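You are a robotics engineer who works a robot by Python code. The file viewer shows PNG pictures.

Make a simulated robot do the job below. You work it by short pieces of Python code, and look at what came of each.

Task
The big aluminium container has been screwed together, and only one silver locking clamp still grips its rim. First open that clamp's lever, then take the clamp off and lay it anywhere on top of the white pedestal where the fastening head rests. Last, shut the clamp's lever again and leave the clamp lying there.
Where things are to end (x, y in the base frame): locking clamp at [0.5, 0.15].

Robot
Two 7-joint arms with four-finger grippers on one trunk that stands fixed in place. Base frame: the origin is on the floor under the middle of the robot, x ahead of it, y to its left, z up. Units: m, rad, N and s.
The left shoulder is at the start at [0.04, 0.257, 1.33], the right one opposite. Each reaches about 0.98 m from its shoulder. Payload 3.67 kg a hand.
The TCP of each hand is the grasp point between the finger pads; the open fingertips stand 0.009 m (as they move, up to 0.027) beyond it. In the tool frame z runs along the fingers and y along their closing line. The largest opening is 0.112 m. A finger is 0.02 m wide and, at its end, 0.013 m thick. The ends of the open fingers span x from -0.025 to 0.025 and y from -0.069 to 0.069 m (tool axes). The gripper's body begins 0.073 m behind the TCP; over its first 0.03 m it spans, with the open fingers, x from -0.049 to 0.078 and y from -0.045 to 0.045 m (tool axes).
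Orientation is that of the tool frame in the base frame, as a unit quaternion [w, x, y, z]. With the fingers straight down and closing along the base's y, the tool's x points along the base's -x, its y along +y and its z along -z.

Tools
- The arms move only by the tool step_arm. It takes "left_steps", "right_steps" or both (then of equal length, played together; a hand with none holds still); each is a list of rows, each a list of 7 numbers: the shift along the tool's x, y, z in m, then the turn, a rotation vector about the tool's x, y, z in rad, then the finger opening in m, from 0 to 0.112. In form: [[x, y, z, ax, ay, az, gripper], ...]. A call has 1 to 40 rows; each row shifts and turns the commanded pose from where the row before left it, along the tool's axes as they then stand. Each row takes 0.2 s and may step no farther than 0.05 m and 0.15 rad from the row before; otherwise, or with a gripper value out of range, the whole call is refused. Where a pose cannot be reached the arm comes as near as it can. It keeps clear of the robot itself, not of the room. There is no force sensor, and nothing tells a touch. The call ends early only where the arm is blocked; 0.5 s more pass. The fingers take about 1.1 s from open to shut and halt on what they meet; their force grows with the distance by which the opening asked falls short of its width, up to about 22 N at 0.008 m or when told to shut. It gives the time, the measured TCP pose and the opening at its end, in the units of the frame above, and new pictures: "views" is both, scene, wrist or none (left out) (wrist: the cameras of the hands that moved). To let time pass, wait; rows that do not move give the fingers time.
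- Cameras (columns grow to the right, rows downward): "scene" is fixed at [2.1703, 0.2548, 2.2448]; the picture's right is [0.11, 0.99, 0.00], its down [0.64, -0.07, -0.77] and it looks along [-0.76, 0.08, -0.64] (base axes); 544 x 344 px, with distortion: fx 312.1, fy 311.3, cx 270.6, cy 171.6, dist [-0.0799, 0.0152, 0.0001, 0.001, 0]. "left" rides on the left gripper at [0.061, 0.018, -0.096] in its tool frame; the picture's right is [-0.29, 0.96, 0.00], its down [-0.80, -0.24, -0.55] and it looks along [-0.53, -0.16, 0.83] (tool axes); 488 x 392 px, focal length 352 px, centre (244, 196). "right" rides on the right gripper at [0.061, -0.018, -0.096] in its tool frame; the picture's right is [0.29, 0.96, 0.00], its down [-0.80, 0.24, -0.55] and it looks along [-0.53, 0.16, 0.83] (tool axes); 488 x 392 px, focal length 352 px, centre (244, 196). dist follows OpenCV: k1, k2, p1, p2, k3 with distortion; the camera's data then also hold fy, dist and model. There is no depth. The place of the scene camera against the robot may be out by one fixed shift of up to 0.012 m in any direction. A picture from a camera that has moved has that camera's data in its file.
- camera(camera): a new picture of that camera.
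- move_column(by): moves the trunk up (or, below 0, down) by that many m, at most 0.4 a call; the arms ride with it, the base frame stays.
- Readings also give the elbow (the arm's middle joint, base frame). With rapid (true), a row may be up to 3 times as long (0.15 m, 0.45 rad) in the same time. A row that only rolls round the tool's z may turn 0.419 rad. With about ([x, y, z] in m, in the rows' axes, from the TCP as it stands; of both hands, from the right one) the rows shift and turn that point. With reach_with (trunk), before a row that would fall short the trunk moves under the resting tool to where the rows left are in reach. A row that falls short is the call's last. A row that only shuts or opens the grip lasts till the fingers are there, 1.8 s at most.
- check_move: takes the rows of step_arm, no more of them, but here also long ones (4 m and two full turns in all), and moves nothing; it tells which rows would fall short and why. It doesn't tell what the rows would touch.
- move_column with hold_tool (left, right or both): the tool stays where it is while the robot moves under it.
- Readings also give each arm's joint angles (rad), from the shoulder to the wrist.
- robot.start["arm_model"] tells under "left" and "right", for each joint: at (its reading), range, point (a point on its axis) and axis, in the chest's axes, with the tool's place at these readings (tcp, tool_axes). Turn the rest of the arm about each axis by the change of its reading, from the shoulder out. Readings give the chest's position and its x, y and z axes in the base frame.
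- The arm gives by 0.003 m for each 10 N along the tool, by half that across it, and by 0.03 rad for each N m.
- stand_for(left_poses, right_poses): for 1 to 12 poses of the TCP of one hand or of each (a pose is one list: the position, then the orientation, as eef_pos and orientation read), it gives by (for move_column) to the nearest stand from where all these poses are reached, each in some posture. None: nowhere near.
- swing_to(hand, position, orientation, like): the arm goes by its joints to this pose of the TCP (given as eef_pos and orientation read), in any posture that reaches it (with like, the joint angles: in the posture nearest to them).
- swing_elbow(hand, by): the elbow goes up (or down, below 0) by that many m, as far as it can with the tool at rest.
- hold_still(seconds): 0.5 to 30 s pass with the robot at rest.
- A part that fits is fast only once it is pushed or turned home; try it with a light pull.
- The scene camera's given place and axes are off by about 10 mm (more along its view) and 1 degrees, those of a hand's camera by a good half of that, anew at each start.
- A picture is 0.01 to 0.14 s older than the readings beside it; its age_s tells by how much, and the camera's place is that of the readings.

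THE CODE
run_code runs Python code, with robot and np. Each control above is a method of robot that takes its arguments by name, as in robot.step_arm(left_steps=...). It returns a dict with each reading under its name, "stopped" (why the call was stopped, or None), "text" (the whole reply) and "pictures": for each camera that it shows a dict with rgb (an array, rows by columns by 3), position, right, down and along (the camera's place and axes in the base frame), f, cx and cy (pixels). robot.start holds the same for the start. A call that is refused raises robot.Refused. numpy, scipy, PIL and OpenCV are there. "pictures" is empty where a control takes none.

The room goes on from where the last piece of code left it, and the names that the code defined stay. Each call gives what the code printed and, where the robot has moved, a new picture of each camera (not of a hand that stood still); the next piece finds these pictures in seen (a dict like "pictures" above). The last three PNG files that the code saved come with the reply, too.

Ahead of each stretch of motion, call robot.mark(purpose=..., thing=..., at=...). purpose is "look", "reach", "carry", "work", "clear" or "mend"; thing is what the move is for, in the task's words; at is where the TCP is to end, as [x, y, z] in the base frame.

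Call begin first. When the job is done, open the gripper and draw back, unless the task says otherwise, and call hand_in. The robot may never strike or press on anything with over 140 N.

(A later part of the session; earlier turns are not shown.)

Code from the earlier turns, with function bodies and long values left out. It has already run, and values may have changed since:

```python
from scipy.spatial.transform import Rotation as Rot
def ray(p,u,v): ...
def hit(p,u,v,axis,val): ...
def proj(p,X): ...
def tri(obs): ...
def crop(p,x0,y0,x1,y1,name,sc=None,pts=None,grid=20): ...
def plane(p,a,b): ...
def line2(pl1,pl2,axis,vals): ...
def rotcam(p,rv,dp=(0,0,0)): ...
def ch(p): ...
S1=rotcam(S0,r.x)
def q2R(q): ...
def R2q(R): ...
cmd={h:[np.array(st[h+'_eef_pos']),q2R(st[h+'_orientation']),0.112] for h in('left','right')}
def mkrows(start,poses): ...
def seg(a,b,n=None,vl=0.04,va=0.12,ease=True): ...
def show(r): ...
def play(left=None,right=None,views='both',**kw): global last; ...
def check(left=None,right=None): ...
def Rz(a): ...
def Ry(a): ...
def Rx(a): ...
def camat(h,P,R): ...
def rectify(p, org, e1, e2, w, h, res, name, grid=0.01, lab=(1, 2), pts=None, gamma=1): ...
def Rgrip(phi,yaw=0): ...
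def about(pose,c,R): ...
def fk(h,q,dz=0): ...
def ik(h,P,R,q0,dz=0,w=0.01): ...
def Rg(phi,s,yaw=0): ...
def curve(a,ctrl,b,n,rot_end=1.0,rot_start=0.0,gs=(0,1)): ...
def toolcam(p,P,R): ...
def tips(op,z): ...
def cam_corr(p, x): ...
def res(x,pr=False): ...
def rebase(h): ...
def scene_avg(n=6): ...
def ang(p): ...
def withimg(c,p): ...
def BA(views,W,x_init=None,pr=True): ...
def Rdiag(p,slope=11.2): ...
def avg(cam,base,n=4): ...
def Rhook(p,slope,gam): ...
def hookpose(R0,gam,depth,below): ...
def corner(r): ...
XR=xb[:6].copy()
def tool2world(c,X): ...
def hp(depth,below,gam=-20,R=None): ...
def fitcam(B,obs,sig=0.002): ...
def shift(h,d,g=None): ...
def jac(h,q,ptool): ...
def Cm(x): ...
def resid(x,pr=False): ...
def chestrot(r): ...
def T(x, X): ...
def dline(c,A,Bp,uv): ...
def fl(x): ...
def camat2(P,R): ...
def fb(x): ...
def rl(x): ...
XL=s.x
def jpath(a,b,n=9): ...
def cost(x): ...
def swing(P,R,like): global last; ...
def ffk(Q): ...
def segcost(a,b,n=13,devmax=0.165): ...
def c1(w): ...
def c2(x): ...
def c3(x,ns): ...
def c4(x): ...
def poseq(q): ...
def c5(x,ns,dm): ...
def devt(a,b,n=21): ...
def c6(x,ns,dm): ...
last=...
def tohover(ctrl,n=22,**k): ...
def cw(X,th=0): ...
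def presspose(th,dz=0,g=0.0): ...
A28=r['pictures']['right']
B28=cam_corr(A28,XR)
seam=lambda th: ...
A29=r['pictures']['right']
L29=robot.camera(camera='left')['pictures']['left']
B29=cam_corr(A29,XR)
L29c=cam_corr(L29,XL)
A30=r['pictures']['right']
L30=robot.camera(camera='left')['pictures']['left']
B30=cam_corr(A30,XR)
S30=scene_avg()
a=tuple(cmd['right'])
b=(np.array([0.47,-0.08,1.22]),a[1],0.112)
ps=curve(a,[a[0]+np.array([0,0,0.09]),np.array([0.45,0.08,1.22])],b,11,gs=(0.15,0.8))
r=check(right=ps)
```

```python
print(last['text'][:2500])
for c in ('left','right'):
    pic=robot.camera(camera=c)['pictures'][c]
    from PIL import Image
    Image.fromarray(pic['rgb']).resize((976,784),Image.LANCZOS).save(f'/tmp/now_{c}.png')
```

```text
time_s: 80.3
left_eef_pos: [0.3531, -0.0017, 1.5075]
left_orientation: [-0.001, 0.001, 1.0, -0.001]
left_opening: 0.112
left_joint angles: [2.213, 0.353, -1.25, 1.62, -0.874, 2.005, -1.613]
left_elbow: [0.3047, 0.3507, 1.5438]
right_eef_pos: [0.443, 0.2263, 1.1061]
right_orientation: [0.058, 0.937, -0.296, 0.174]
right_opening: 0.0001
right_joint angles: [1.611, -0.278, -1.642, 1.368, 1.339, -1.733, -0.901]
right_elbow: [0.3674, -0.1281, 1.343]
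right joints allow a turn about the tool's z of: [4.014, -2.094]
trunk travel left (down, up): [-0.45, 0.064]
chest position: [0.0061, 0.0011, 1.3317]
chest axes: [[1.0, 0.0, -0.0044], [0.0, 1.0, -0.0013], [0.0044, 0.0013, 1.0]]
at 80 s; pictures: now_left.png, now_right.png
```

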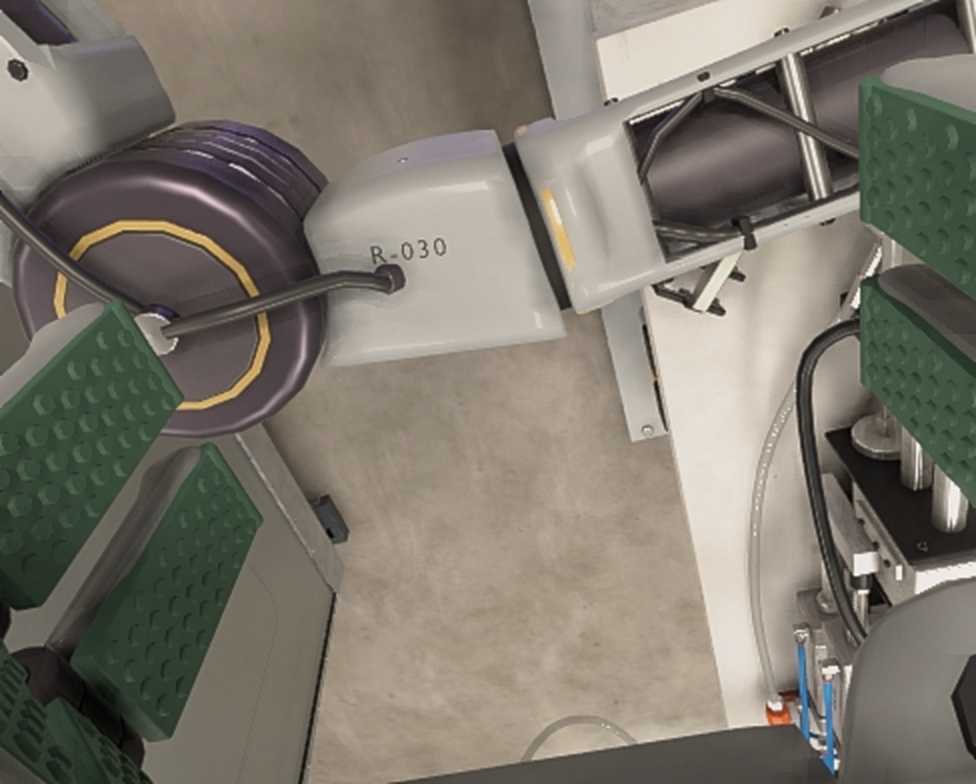

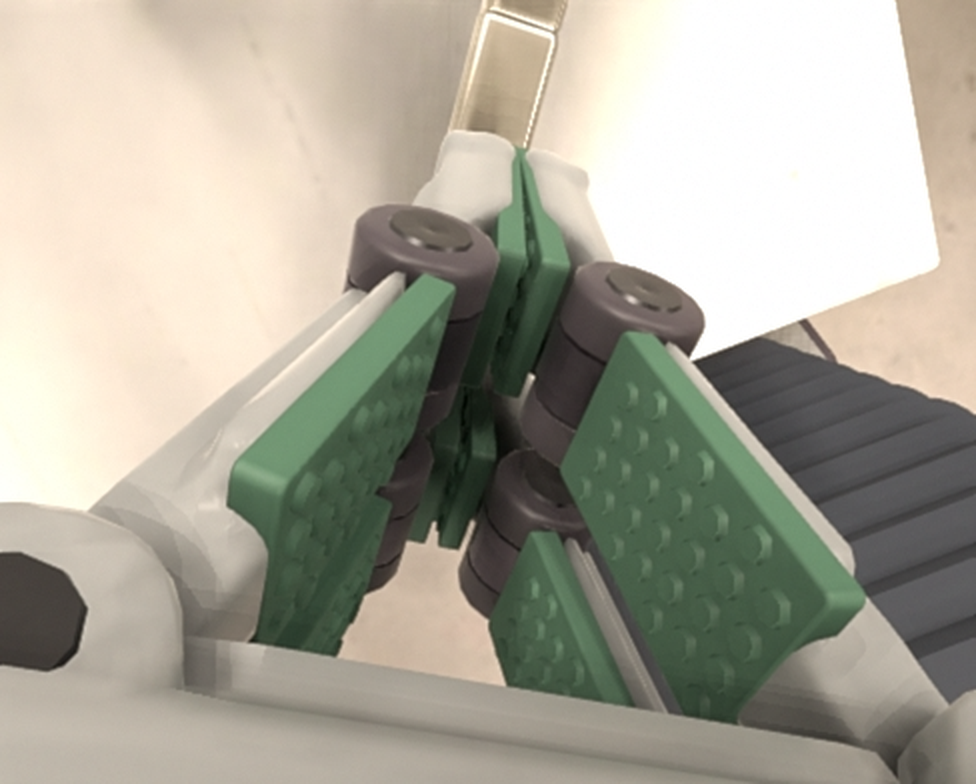

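```python
pts={'tail':cw([0.4696,-0.5635,1.294],0),'hump':cw([0.4696,-0.6155,1.311],0),'knob':cw([0.4696,-0.5625,1.277],0),'pivot':np.array([0.536,0.161,1.053]),'jaw':np.array([0.61,0.11,1.02])}
print({k:np.round(v,3) for k,v in pts.items()})
def vcam(p,Rr):
    M=Rr.as_matrix()
    return dict(position=p+M@np.array([0.061,-0.018,-0.096]),right=M@np.array([0.29,0.96,0]),down=M@np.array([-0.8,0.24,-0.55]),along=M@np.array([-0.53,0.16,0.83]))
for p,phi,yaw in [((0.44,0.03,1.16),21,55),((0.44,0.06,1.15),21,20),((0.44,0.06,1.15),21,0),((0.45,0.08,1.15),21,10),((0.44,0.04,1.15),25,0),((0.48,0.08,1.16),21,20)]:
    c=vcam(np.array(p),Rg(phi,1,yaw))
    out={}
    for k,v in pts.items():
        d=v-c['position'];z=d@c['along']
        out[k]=(int(244+352*(d@c['right'])/z),int(196+352*(d@c['down'])/z))
    print(p,phi,yaw,np.round(c['position'],3),np.round(c['along'],2),out)
```

```text
{'tail': array([0.421, 0.241, 1.024]), 'hump': array([0.461, 0.213, 1.047]), 'knob': array([0.422, 0.24 , 1.007]), 'pivot': array([0.536, 0.161, 1.053]), 'jaw': array([0.61, 0.11, 1.02])}
(0.44, 0.03, 1.16) 21 55 [0.469 0.032 1.271] [-0.25 -0.02 -0.96] {'tail': (-50, 280), 'hump': (-68, 225), 'knob': (-34, 269), 'pivot': (-62, 74), 'jaw': (-6, -75)}
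(0.44, 0.06, 1.15) 21 20 [0.465 0.045 1.261] [-0.22  0.13 -0.96] {'tail': (106, 366), 'hump': (64, 330), 'knob': (111, 350), 'pivot': (-13, 208), 'jaw': (-59, 58)}
(0.44, 0.06, 1.15) 21 0 [0.458 0.037 1.261] [-0.16  0.2  -0.96] {'tail': (187, 383), 'hump': (137, 364), 'knob': (187, 367), 'pivot': (29, 279), 'jaw': (-56, 160)}
(0.45, 0.08, 1.15) 21 10 [0.472 0.061 1.261] [-0.19  0.17 -0.96] {'tail': (169, 361), 'hump': (125, 331), 'knob': (170, 346), 'pivot': (33, 223), 'jaw': (-35, 86)}
(0.44, 0.04, 1.15) 25 0 [0.458 0.025 1.263] [-0.16  0.13 -0.98] {'tail': (177, 429), 'hump': (125, 411), 'knob': (178, 411), 'pivot': (15, 326), 'jaw': (-67, 204)}
(0.48, 0.08, 1.16) 21 20 [0.505 0.065 1.271] [-0.22  0.13 -0.96] {'tail': (167, 361), 'hump': (137, 327), 'knob': (169, 346), 'pivot': (74, 213), 'jaw': (29, 73)}
at 80 s; pictures: none, as the robot has not moved
```

```python
u=np.array([0.82,-0.57,0]);u/=np.linalg.norm(u)
for p,phi,yaw,t in [((0.42,0.04,1.15),21,55,25),((0.42,0.04,1.14),21,45,28),((0.43,0.03,1.14),21,45,30),((0.42,0.05,1.13),21,40,28),((0.44,0.04,1.14),21,40,28)]:
    Rr=Rot.from_rotvec(u*np.radians(t))*Rg(phi,1,yaw)
    c=vcam(np.array(p),Rr)
    out={}
    for k,v in pts.items():
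        d=v-c['position'];z=d@c['along']
        out[k]=(int(244+352*(d@c['right'])/z),int(196+352*(d@c['down'])/z))
    print(p,phi,yaw,t,'z',np.round(Rr.as_matrix()[:,2],2),np.round(c['position'],3),np.round(c['along'],2),out)
```

```text
(0.42, 0.04, 1.15) 21 55 25 z [ 0.52  0.12 -0.85] [0.421 0.002 1.259] [-0.01  0.33 -0.94] {'tail': (76, 246), 'hump': (64, 194), 'knob': (90, 241), 'pivot': (79, 72), 'jaw': (134, -42)}
(0.42, 0.04, 1.14) 21 45 28 z [ 0.51  0.11 -0.85] [ 0.418 -0.008  1.245] [ 0.01  0.41 -0.91] {'tail': (103, 270), 'hump': (81, 221), 'knob': (117, 262), 'pivot': (73, 99), 'jaw': (109, -25)}
(0.43, 0.03, 1.14) 21 45 30 z [ 0.52  0.14 -0.84] [ 0.426 -0.02   1.243] [ 0.03  0.44 -0.9 ] {'tail': (109, 282), 'hump': (88, 236), 'knob': (123, 274), 'pivot': (81, 119), 'jaw': (116, -1)}
(0.42, 0.05, 1.13) 21 40 28 z [ 0.49  0.09 -0.87] [0.418 0.    1.234] [ 0.02  0.43 -0.9 ] {'tail': (114, 279), 'hump': (87, 230), 'knob': (128, 269), 'pivot': (67, 103), 'jaw': (92, -29)}
(0.44, 0.04, 1.14) 21 40 28 z [ 0.49  0.09 -0.87] [ 0.438 -0.01   1.244] [ 0.02  0.43 -0.9 ] {'tail': (127, 298), 'hump': (103, 254), 'knob': (140, 288), 'pivot': (85, 136), 'jaw': (109, 8)}
at 80 s; pictures: none, as the robot has not moved
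```

```python
for p,phi,yaw,t in [((0.41,0.06,1.14),21,55,40),((0.40,0.05,1.14),21,50,42),((0.39,0.07,1.13),21,50,40),((0.40,0.06,1.14),15,50,40)]:
    Rr=Rot.from_rotvec(u*np.radians(t))*Rg(phi,1,yaw)
    c=vcam(np.array(p),Rr)
    out={}
    for k,v in pts.items():
        d=v-c['position'];z=d@c['along']
        out[k]=(int(244+352*(d@c['right'])/z),int(196+352*(d@c['down'])/z))
    print(p,phi,yaw,t,'z',np.round(Rr.as_matrix()[:,2],2),'wrist',np.round(np.array(p)-0.26*Rr.as_matrix()[:,2],2),np.round(c['position'],3),np.round(c['along'],2),out)
for p,phi,yaw,t in [((0.43,0.05,1.15),21,45,42),((0.42,0.05,1.14),21,50,42)]:
    Rr=Rot.from_rotvec(u*np.radians(t))*Rg(phi,1,yaw)
    a=tuple(cmd['right']);b=(np.array(p),Rr,0.112)
    ps=curve(a,[a[0]+np.array([0,-0.01,0.06])],b,9,rot_start=0.05,gs=(0.2,0.85))
    c=vcam(np.array(p),Rr)
    print({k:(int(244+352*((v-c['position'])@c['right'])/((v-c['position'])@c['along'])),int(196+352*((v-c['position'])@c['down'])/((v-c['position'])@c['along']))) for k,v in pts.items()})
    for q in ps:
        M=q[1].as_matrix()
        tips=[q[0]+M@np.array([sx*0.025,sy*(q[2]/2+0.013),0.027]) for sx in(-1,1) for sy in(-1,1)]
        print(np.round(q[0],3),round(q[2],3),'lowest tip',round(min(t_[2] for t_ in tips),3))
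    r=check(right=ps)
```

```text
(0.41, 0.06, 1.14) 21 55 40 z [ 0.64  0.29 -0.72] wrist [ 0.24 -0.01  1.33] [ 0.395 -0.     1.237] [ 0.12  0.52 -0.84] {'tail': (144, 237), 'hump': (135, 183), 'knob': (158, 234), 'pivot': (153, 64), 'jaw': (212, -43)}
(0.4, 0.05, 1.14) 21 50 42 z [ 0.64  0.29 -0.72] wrist [ 0.23 -0.03  1.33] [ 0.384 -0.015  1.233] [ 0.14  0.56 -0.81] {'tail': (150, 235), 'hump': (136, 183), 'knob': (165, 231), 'pivot': (143, 68), 'jaw': (191, -41)}
(0.39, 0.07, 1.13) 21 50 40 z [ 0.62  0.27 -0.74] wrist [0.23 0.   1.32] [0.376 0.007 1.226] [ 0.12  0.54 -0.83] {'tail': (144, 219), 'hump': (129, 162), 'knob': (159, 216), 'pivot': (136, 34), 'jaw': (187, -83)}
(0.4, 0.06, 1.14) 15 50 40 z [ 0.56  0.35 -0.76] wrist [ 0.26 -0.03  1.34] [ 0.396 -0.008  1.233] [ 0.03  0.59 -0.8 ] {'tail': (156, 208), 'hump': (141, 156), 'knob': (170, 203), 'pivot': (146, 32), 'jaw': (197, -94)}
{'tail': (179, 268), 'hump': (162, 222), 'knob': (192, 262), 'pivot': (161, 111), 'jaw': (198, -2)}
[0.443 0.222 1.117] 0.0 lowest tip 1.083
[0.442 0.209 1.133] 0.0 lowest tip 1.098
[0.44  0.186 1.144] 0.017 lowest tip 1.107
[0.438 0.16  1.15 ] 0.04 lowest tip 1.108
[0.436 0.134 1.153] 0.063 lowest tip 1.105
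[0.435 0.108 1.153] 0.086 lowest tip 1.098
[0.433 0.082 1.152] 0.109 lowest tip 1.088
[0.431 0.062 1.151] 0.112 lowest tip 1.083
[0.43 0.05 1.15] 0.112 lowest tip 1.081
every row is in reach
{'tail': (156, 257), 'hump': (142, 206), 'knob': (171, 252), 'pivot': (150, 92), 'jaw': (199, -19)}
[0.443 0.222 1.117] 0.0 lowest tip 1.083
[0.441 0.208 1.132] 0.0 lowest tip 1.097
[0.438 0.185 1.143] 0.017 lowest tip 1.105
[0.435 0.159 1.147] 0.04 lowest tip 1.105
[0.431 0.133 1.148] 0.063 lowest tip 1.099
[0.428 0.108 1.147] 0.086 lowest tip 1.09
[0.424 0.082 1.144] 0.109 lowest tip 1.079
[0.422 0.061 1.142] 0.112 lowest tip 1.072
[0.42 0.05 1.14] 0.112 lowest tip 1.069
every row is in reach
at 80 s; pictures: scene
```

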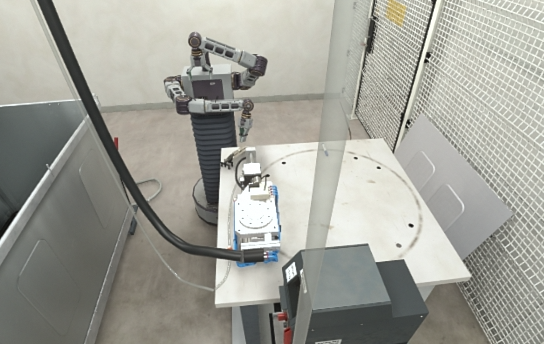

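```python
for p,phi,yaw,t in [((0.46,0.03,1.16),5,50,38),((0.45,0.02,1.15),5,50,40),((0.46,0.03,1.15),8,50,38)]:
    Rr=Rot.from_rotvec(u*np.radians(t))*Rg(phi,1,yaw)
    c=vcam(np.array(p),Rr)
    print(p,phi,yaw,t,'wrist',np.round(np.array(p)-0.26*Rr.as_matrix()[:,2],2),'cam',np.round(c['position'],3),{k:(int(244+352*((v-c['position'])@c['right'])/((v-c['position'])@c['along'])),int(196+352*((v-c['position'])@c['down'])/((v-c['position'])@c['along']))) for k,v in pts.items()})
p,phi,yaw,t=(0.45,0.02,1.155),5,50,40
Rr=Rot.from_rotvec(u*np.radians(t))*Rg(phi,1,yaw)
a=tuple(cmd['right']);b=(np.array(p),Rr,0.112)
ps=curve(a,[a[0]+np.array([0,-0.01,0.06])],b,9,rot_start=0.05,gs=(0.2,0.85))
for q in ps:
    M=q[1].as_matrix()
    tips=[q[0]+M@np.array([sx*0.025,sy*(q[2]/2+0.013),0.027]) for sx in(-1,1) for sy in(-1,1)]
    print(np.round(q[0],3),round(q[2],3),'lowest tip',round(min(t_[2] for t_ in tips),3),'wrist',np.round(q[0]-0.26*M[:,2],2))
ps=ps+[ps[-1]]
r=check(right=ps)
```

```text
(0.46, 0.03, 1.16) 5 50 38 wrist [ 0.35 -0.09  1.37] cam [ 0.475 -0.043  1.248] {'tail': (174, 226), 'hump': (161, 189), 'knob': (186, 219), 'pivot': (166, 88), 'jaw': (212, -40)}
(0.45, 0.02, 1.15) 5 50 40 wrist [ 0.34 -0.1   1.35] cam [ 0.463 -0.056  1.236] {'tail': (165, 221), 'hump': (150, 183), 'knob': (177, 215), 'pivot': (152, 81), 'jaw': (199, -47)}
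(0.46, 0.03, 1.15) 8 50 38 wrist [ 0.34 -0.08  1.35] cam [ 0.47  -0.041  1.24 ] {'tail': (163, 242), 'hump': (149, 204), 'knob': (176, 235), 'pivot': (153, 100), 'jaw': (200, -26)}
[0.443 0.221 1.119] 0.0 lowest tip 1.084 wrist [0.37 0.27 1.36]
[0.443 0.204 1.135] 0.0 lowest tip 1.1 wrist [0.36 0.23 1.38]
[0.444 0.176 1.146] 0.017 lowest tip 1.11 wrist [0.36 0.18 1.39]
[0.445 0.147 1.152] 0.04 lowest tip 1.112 wrist [0.35 0.13 1.39]
[0.446 0.117 1.155] 0.063 lowest tip 1.11 wrist [0.35 0.07 1.39]
[0.448 0.087 1.157] 0.086 lowest tip 1.104 wrist [0.35 0.02 1.38]
[0.449 0.057 1.156] 0.109 lowest tip 1.095 wrist [ 0.34 -0.04  1.37]
[0.45  0.033 1.156] 0.112 lowest tip 1.092 wrist [ 0.34 -0.08  1.36]
[0.45  0.02  1.155] 0.112 lowest tip 1.09 wrist [ 0.34 -0.1   1.35]
every row is in reach
at 80 s; pictures: scene
```

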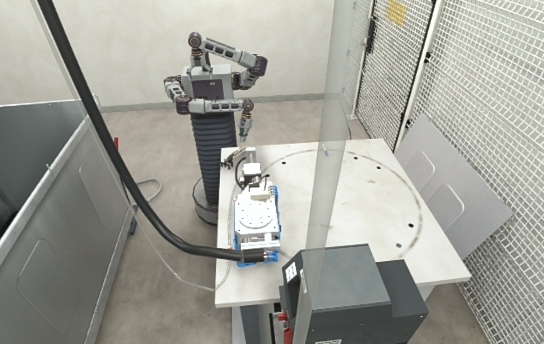

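```python
robot.mark(purpose='clear',thing='locking clamp',at=[0.45,0.02,1.155])
r=play(right=ps,views='both')
print(r['stopped'])
pr=robot.camera(camera='right')['pictures']['right']
Image.fromarray(pr['rgb']).resize((1220,980),Image.LANCZOS).save('/tmp/fin_right.png')
pl=robot.camera(camera='left')['pictures']['left']
Image.fromarray(pl['rgb']).resize((1220,980),Image.LANCZOS).save('/tmp/fin_left.png')
```

```text
left [ 0.3523 -0.0038  1.5068] [-0.001  0.001  1.     0.   ] open 0.112 err [-0.0003  0.     -0.0011] [ 0.002 -0.     0.002]
   j [2.211, 0.354, -1.251, 1.623, -0.876, 2.004, -1.611] elbow [0.3078, 0.3534, 1.5478]
right [0.4491 0.0204 1.1552] [-0.315  0.879 -0.335  0.126] open 0.1118 err [-0.0009  0.0004  0.0002] [-0.002  0.001 -0.002]
   j [1.438, 0.778, -1.466, 2.344, 1.019, -1.141, -0.763] elbow [0.3107, -0.4804, 1.3001]
t 83.4 stopped None chest [0.0059, 0.0006, 1.3328]
None
at 83 s; pictures: scene, right, fin_right.png, fin_left.png
```

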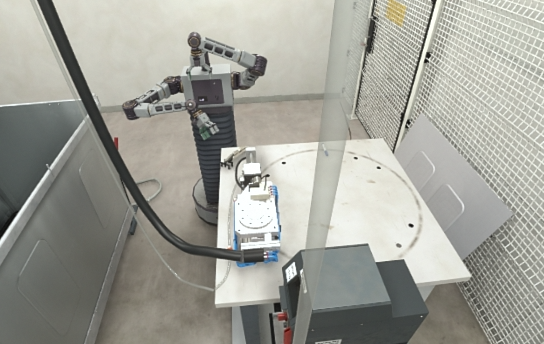

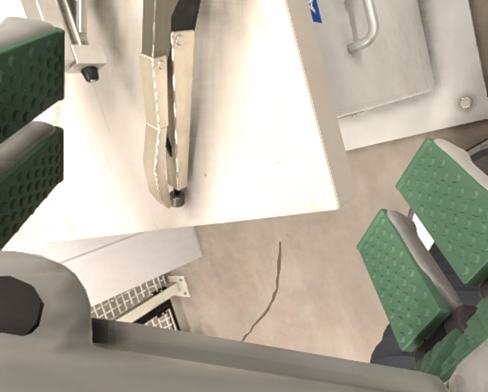

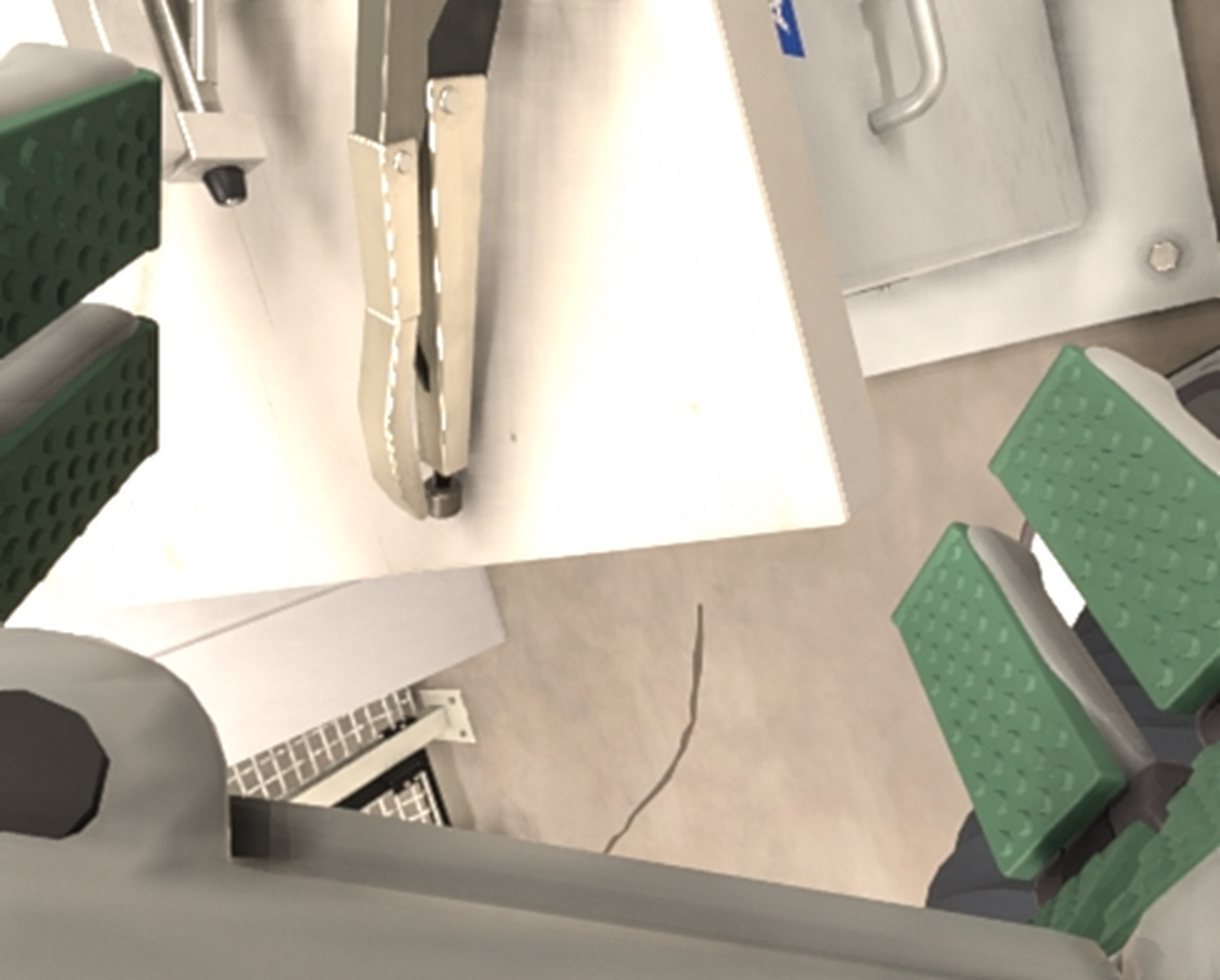

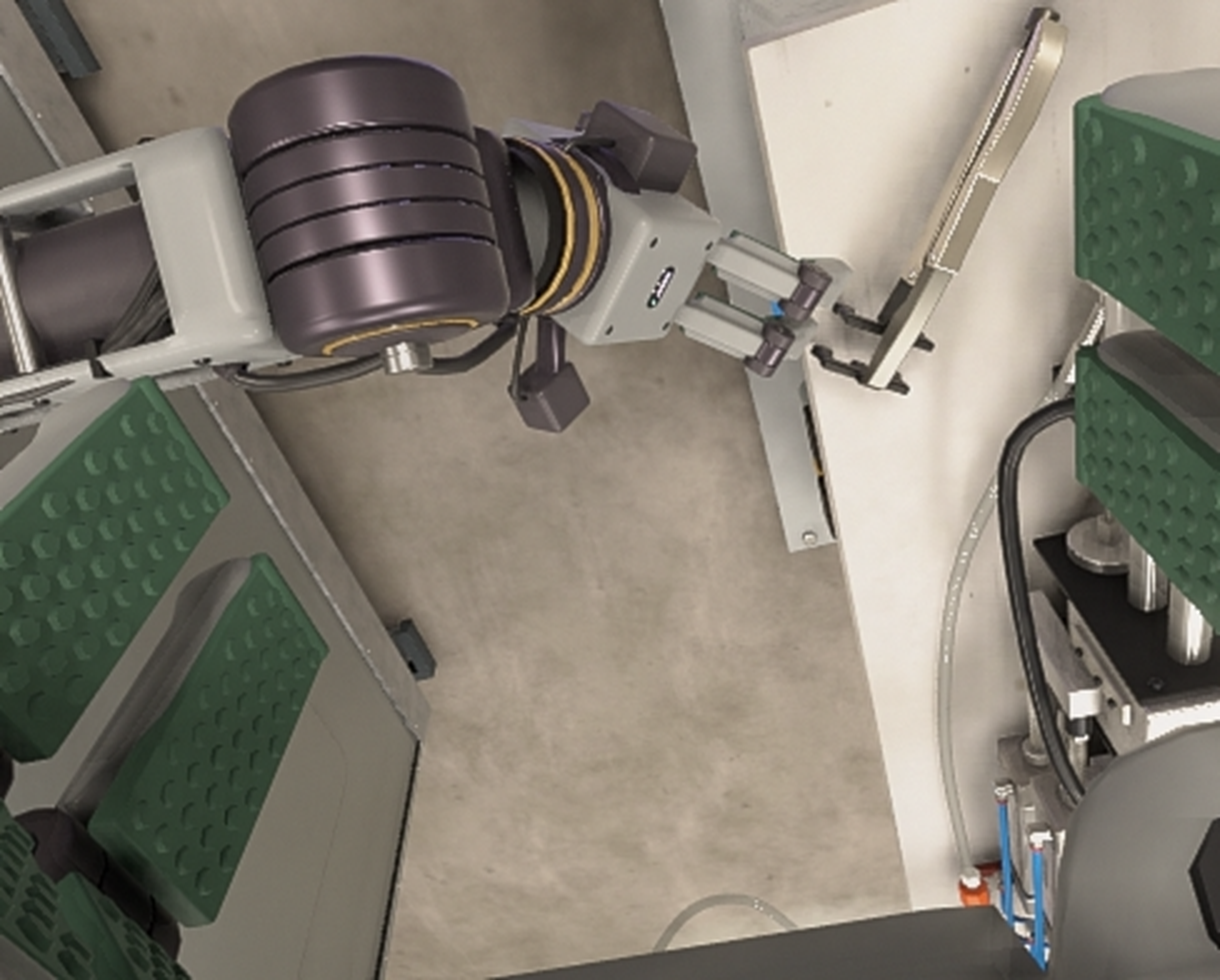

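```python
cr=cam_corr(pr,XR); cl=cam_corr(pl,XL)
P=[cw([0.4696,-0.5635,1.294],th) for th in (0,5,10)]+[cw([0.4696,-0.5625,1.277],0)]
print(np.round(P,3)); print(proj(cr,np.array(P)))
crop(pr,120,100,230,230,'/tmp/c_tail.png',8,pts=proj(cr,np.array(P)))
crop(pl,290,0,450,170,'/tmp/c_left.png',6)
def onz(c,px,z):
    d=np.array(c['along'])+(px[0]-c['cx'])/c['f']*np.array(c['right'])+(px[1]-c['cy'])/c['f']*np.array(c['down'])
    return np.array(c['position'])+d*(z-c['position'][2])/d[2]
print('knob L',onz(cl,(1042/2.5,14/2.5),1.007),'knob R',onz(cr,(444/2.5,498/2.5),1.007))
for px in [(818,350),(905,390),(840,310),(932,346)]:
    print(px,np.round(onz(cl,np.array(px)/2.5,1.01),3))
print('corner',onz(cl,(750/2.5,47/2.5),0.999),onz(cr,(845/2.5,522/2.5),0.999))
```

```text
[[0.421 0.241 1.024]
 [0.419 0.242 1.036]
 [0.418 0.243 1.048]
 [0.422 0.24  1.007]]
[[168.7552 206.9162]
 [159.089  212.4178]
 [148.9225 217.3082]
 [181.1889 201.1862]]
knob L [0.4228 0.2415 1.007 ] knob R [0.4245 0.2448 1.007 ]
(818, 350) [0.598 0.078 1.01 ]
(905, 390) [0.65  0.135 1.01 ]
(840, 310) [0.572 0.098 1.01 ]
(932, 346) [0.619 0.158 1.01 ]
corner [0.3911 0.0725 0.999 ] [0.3915 0.0726 0.999 ]
at 83 s; pictures: c_tail.png, c_left.png
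```

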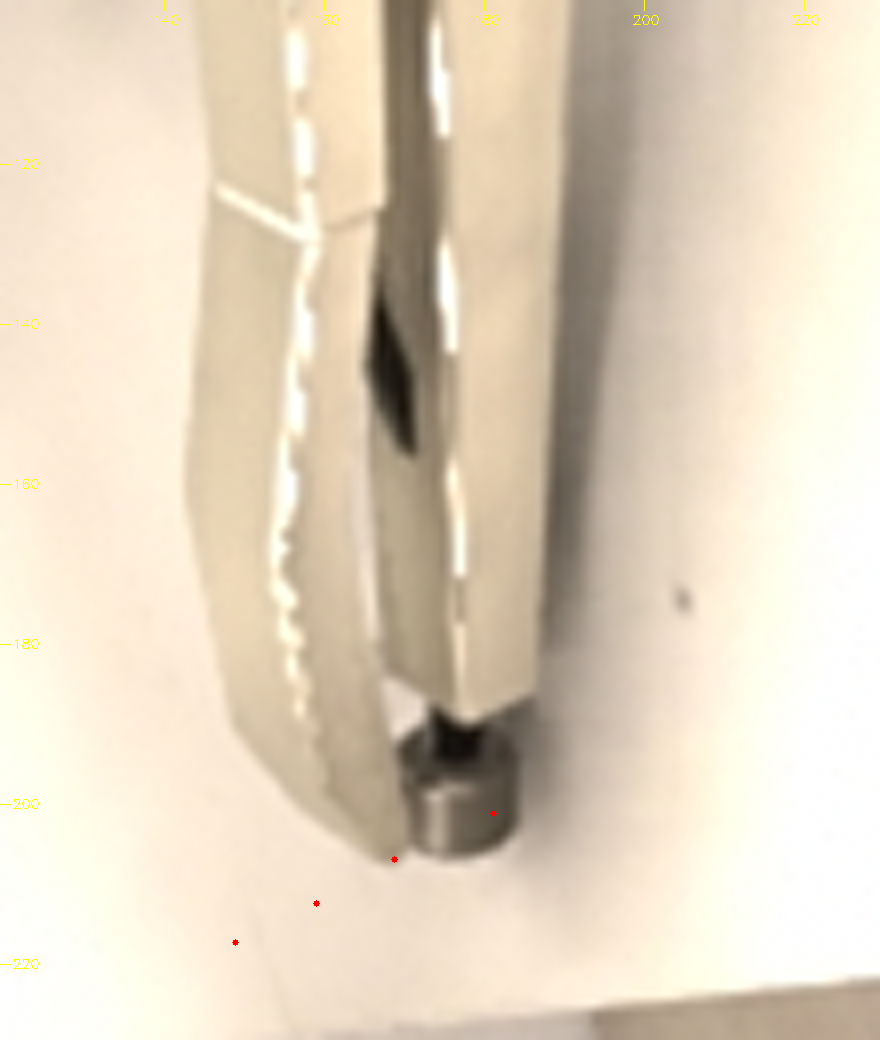

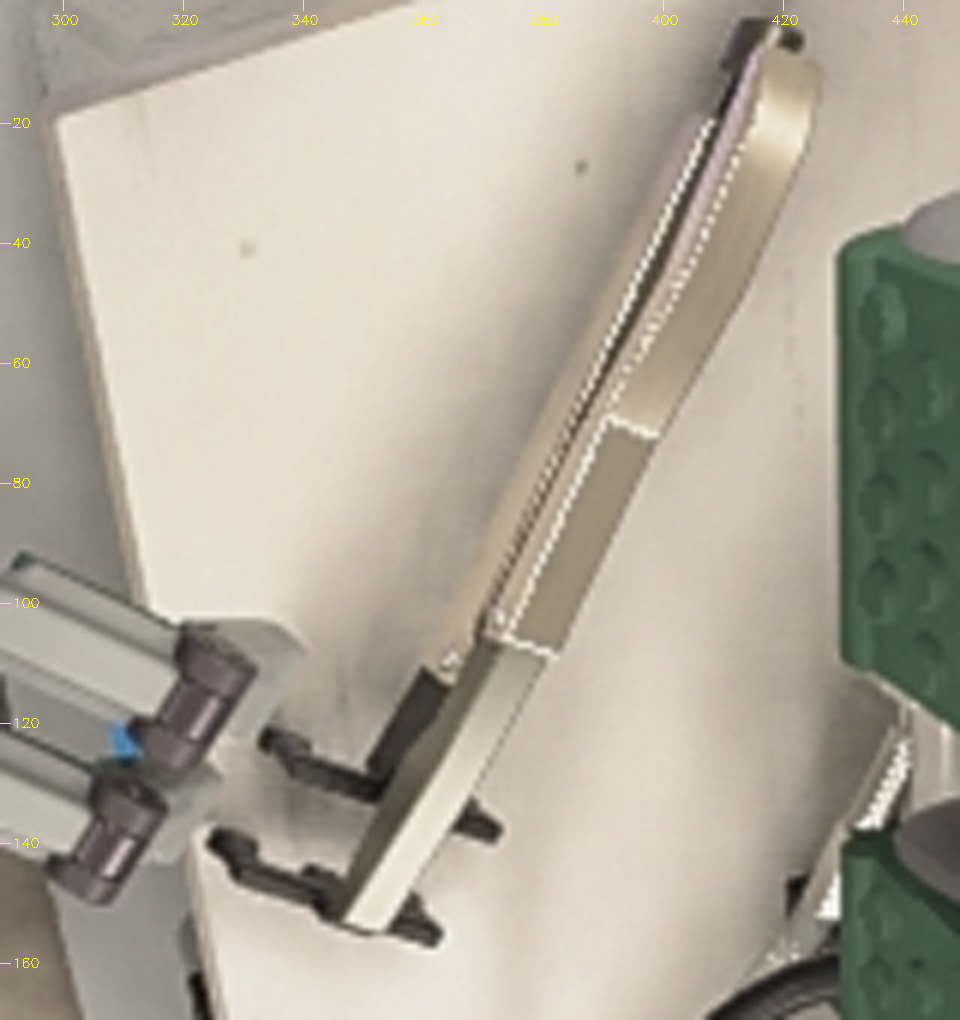

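Request:
hand_in()

```text
Handed in.
```

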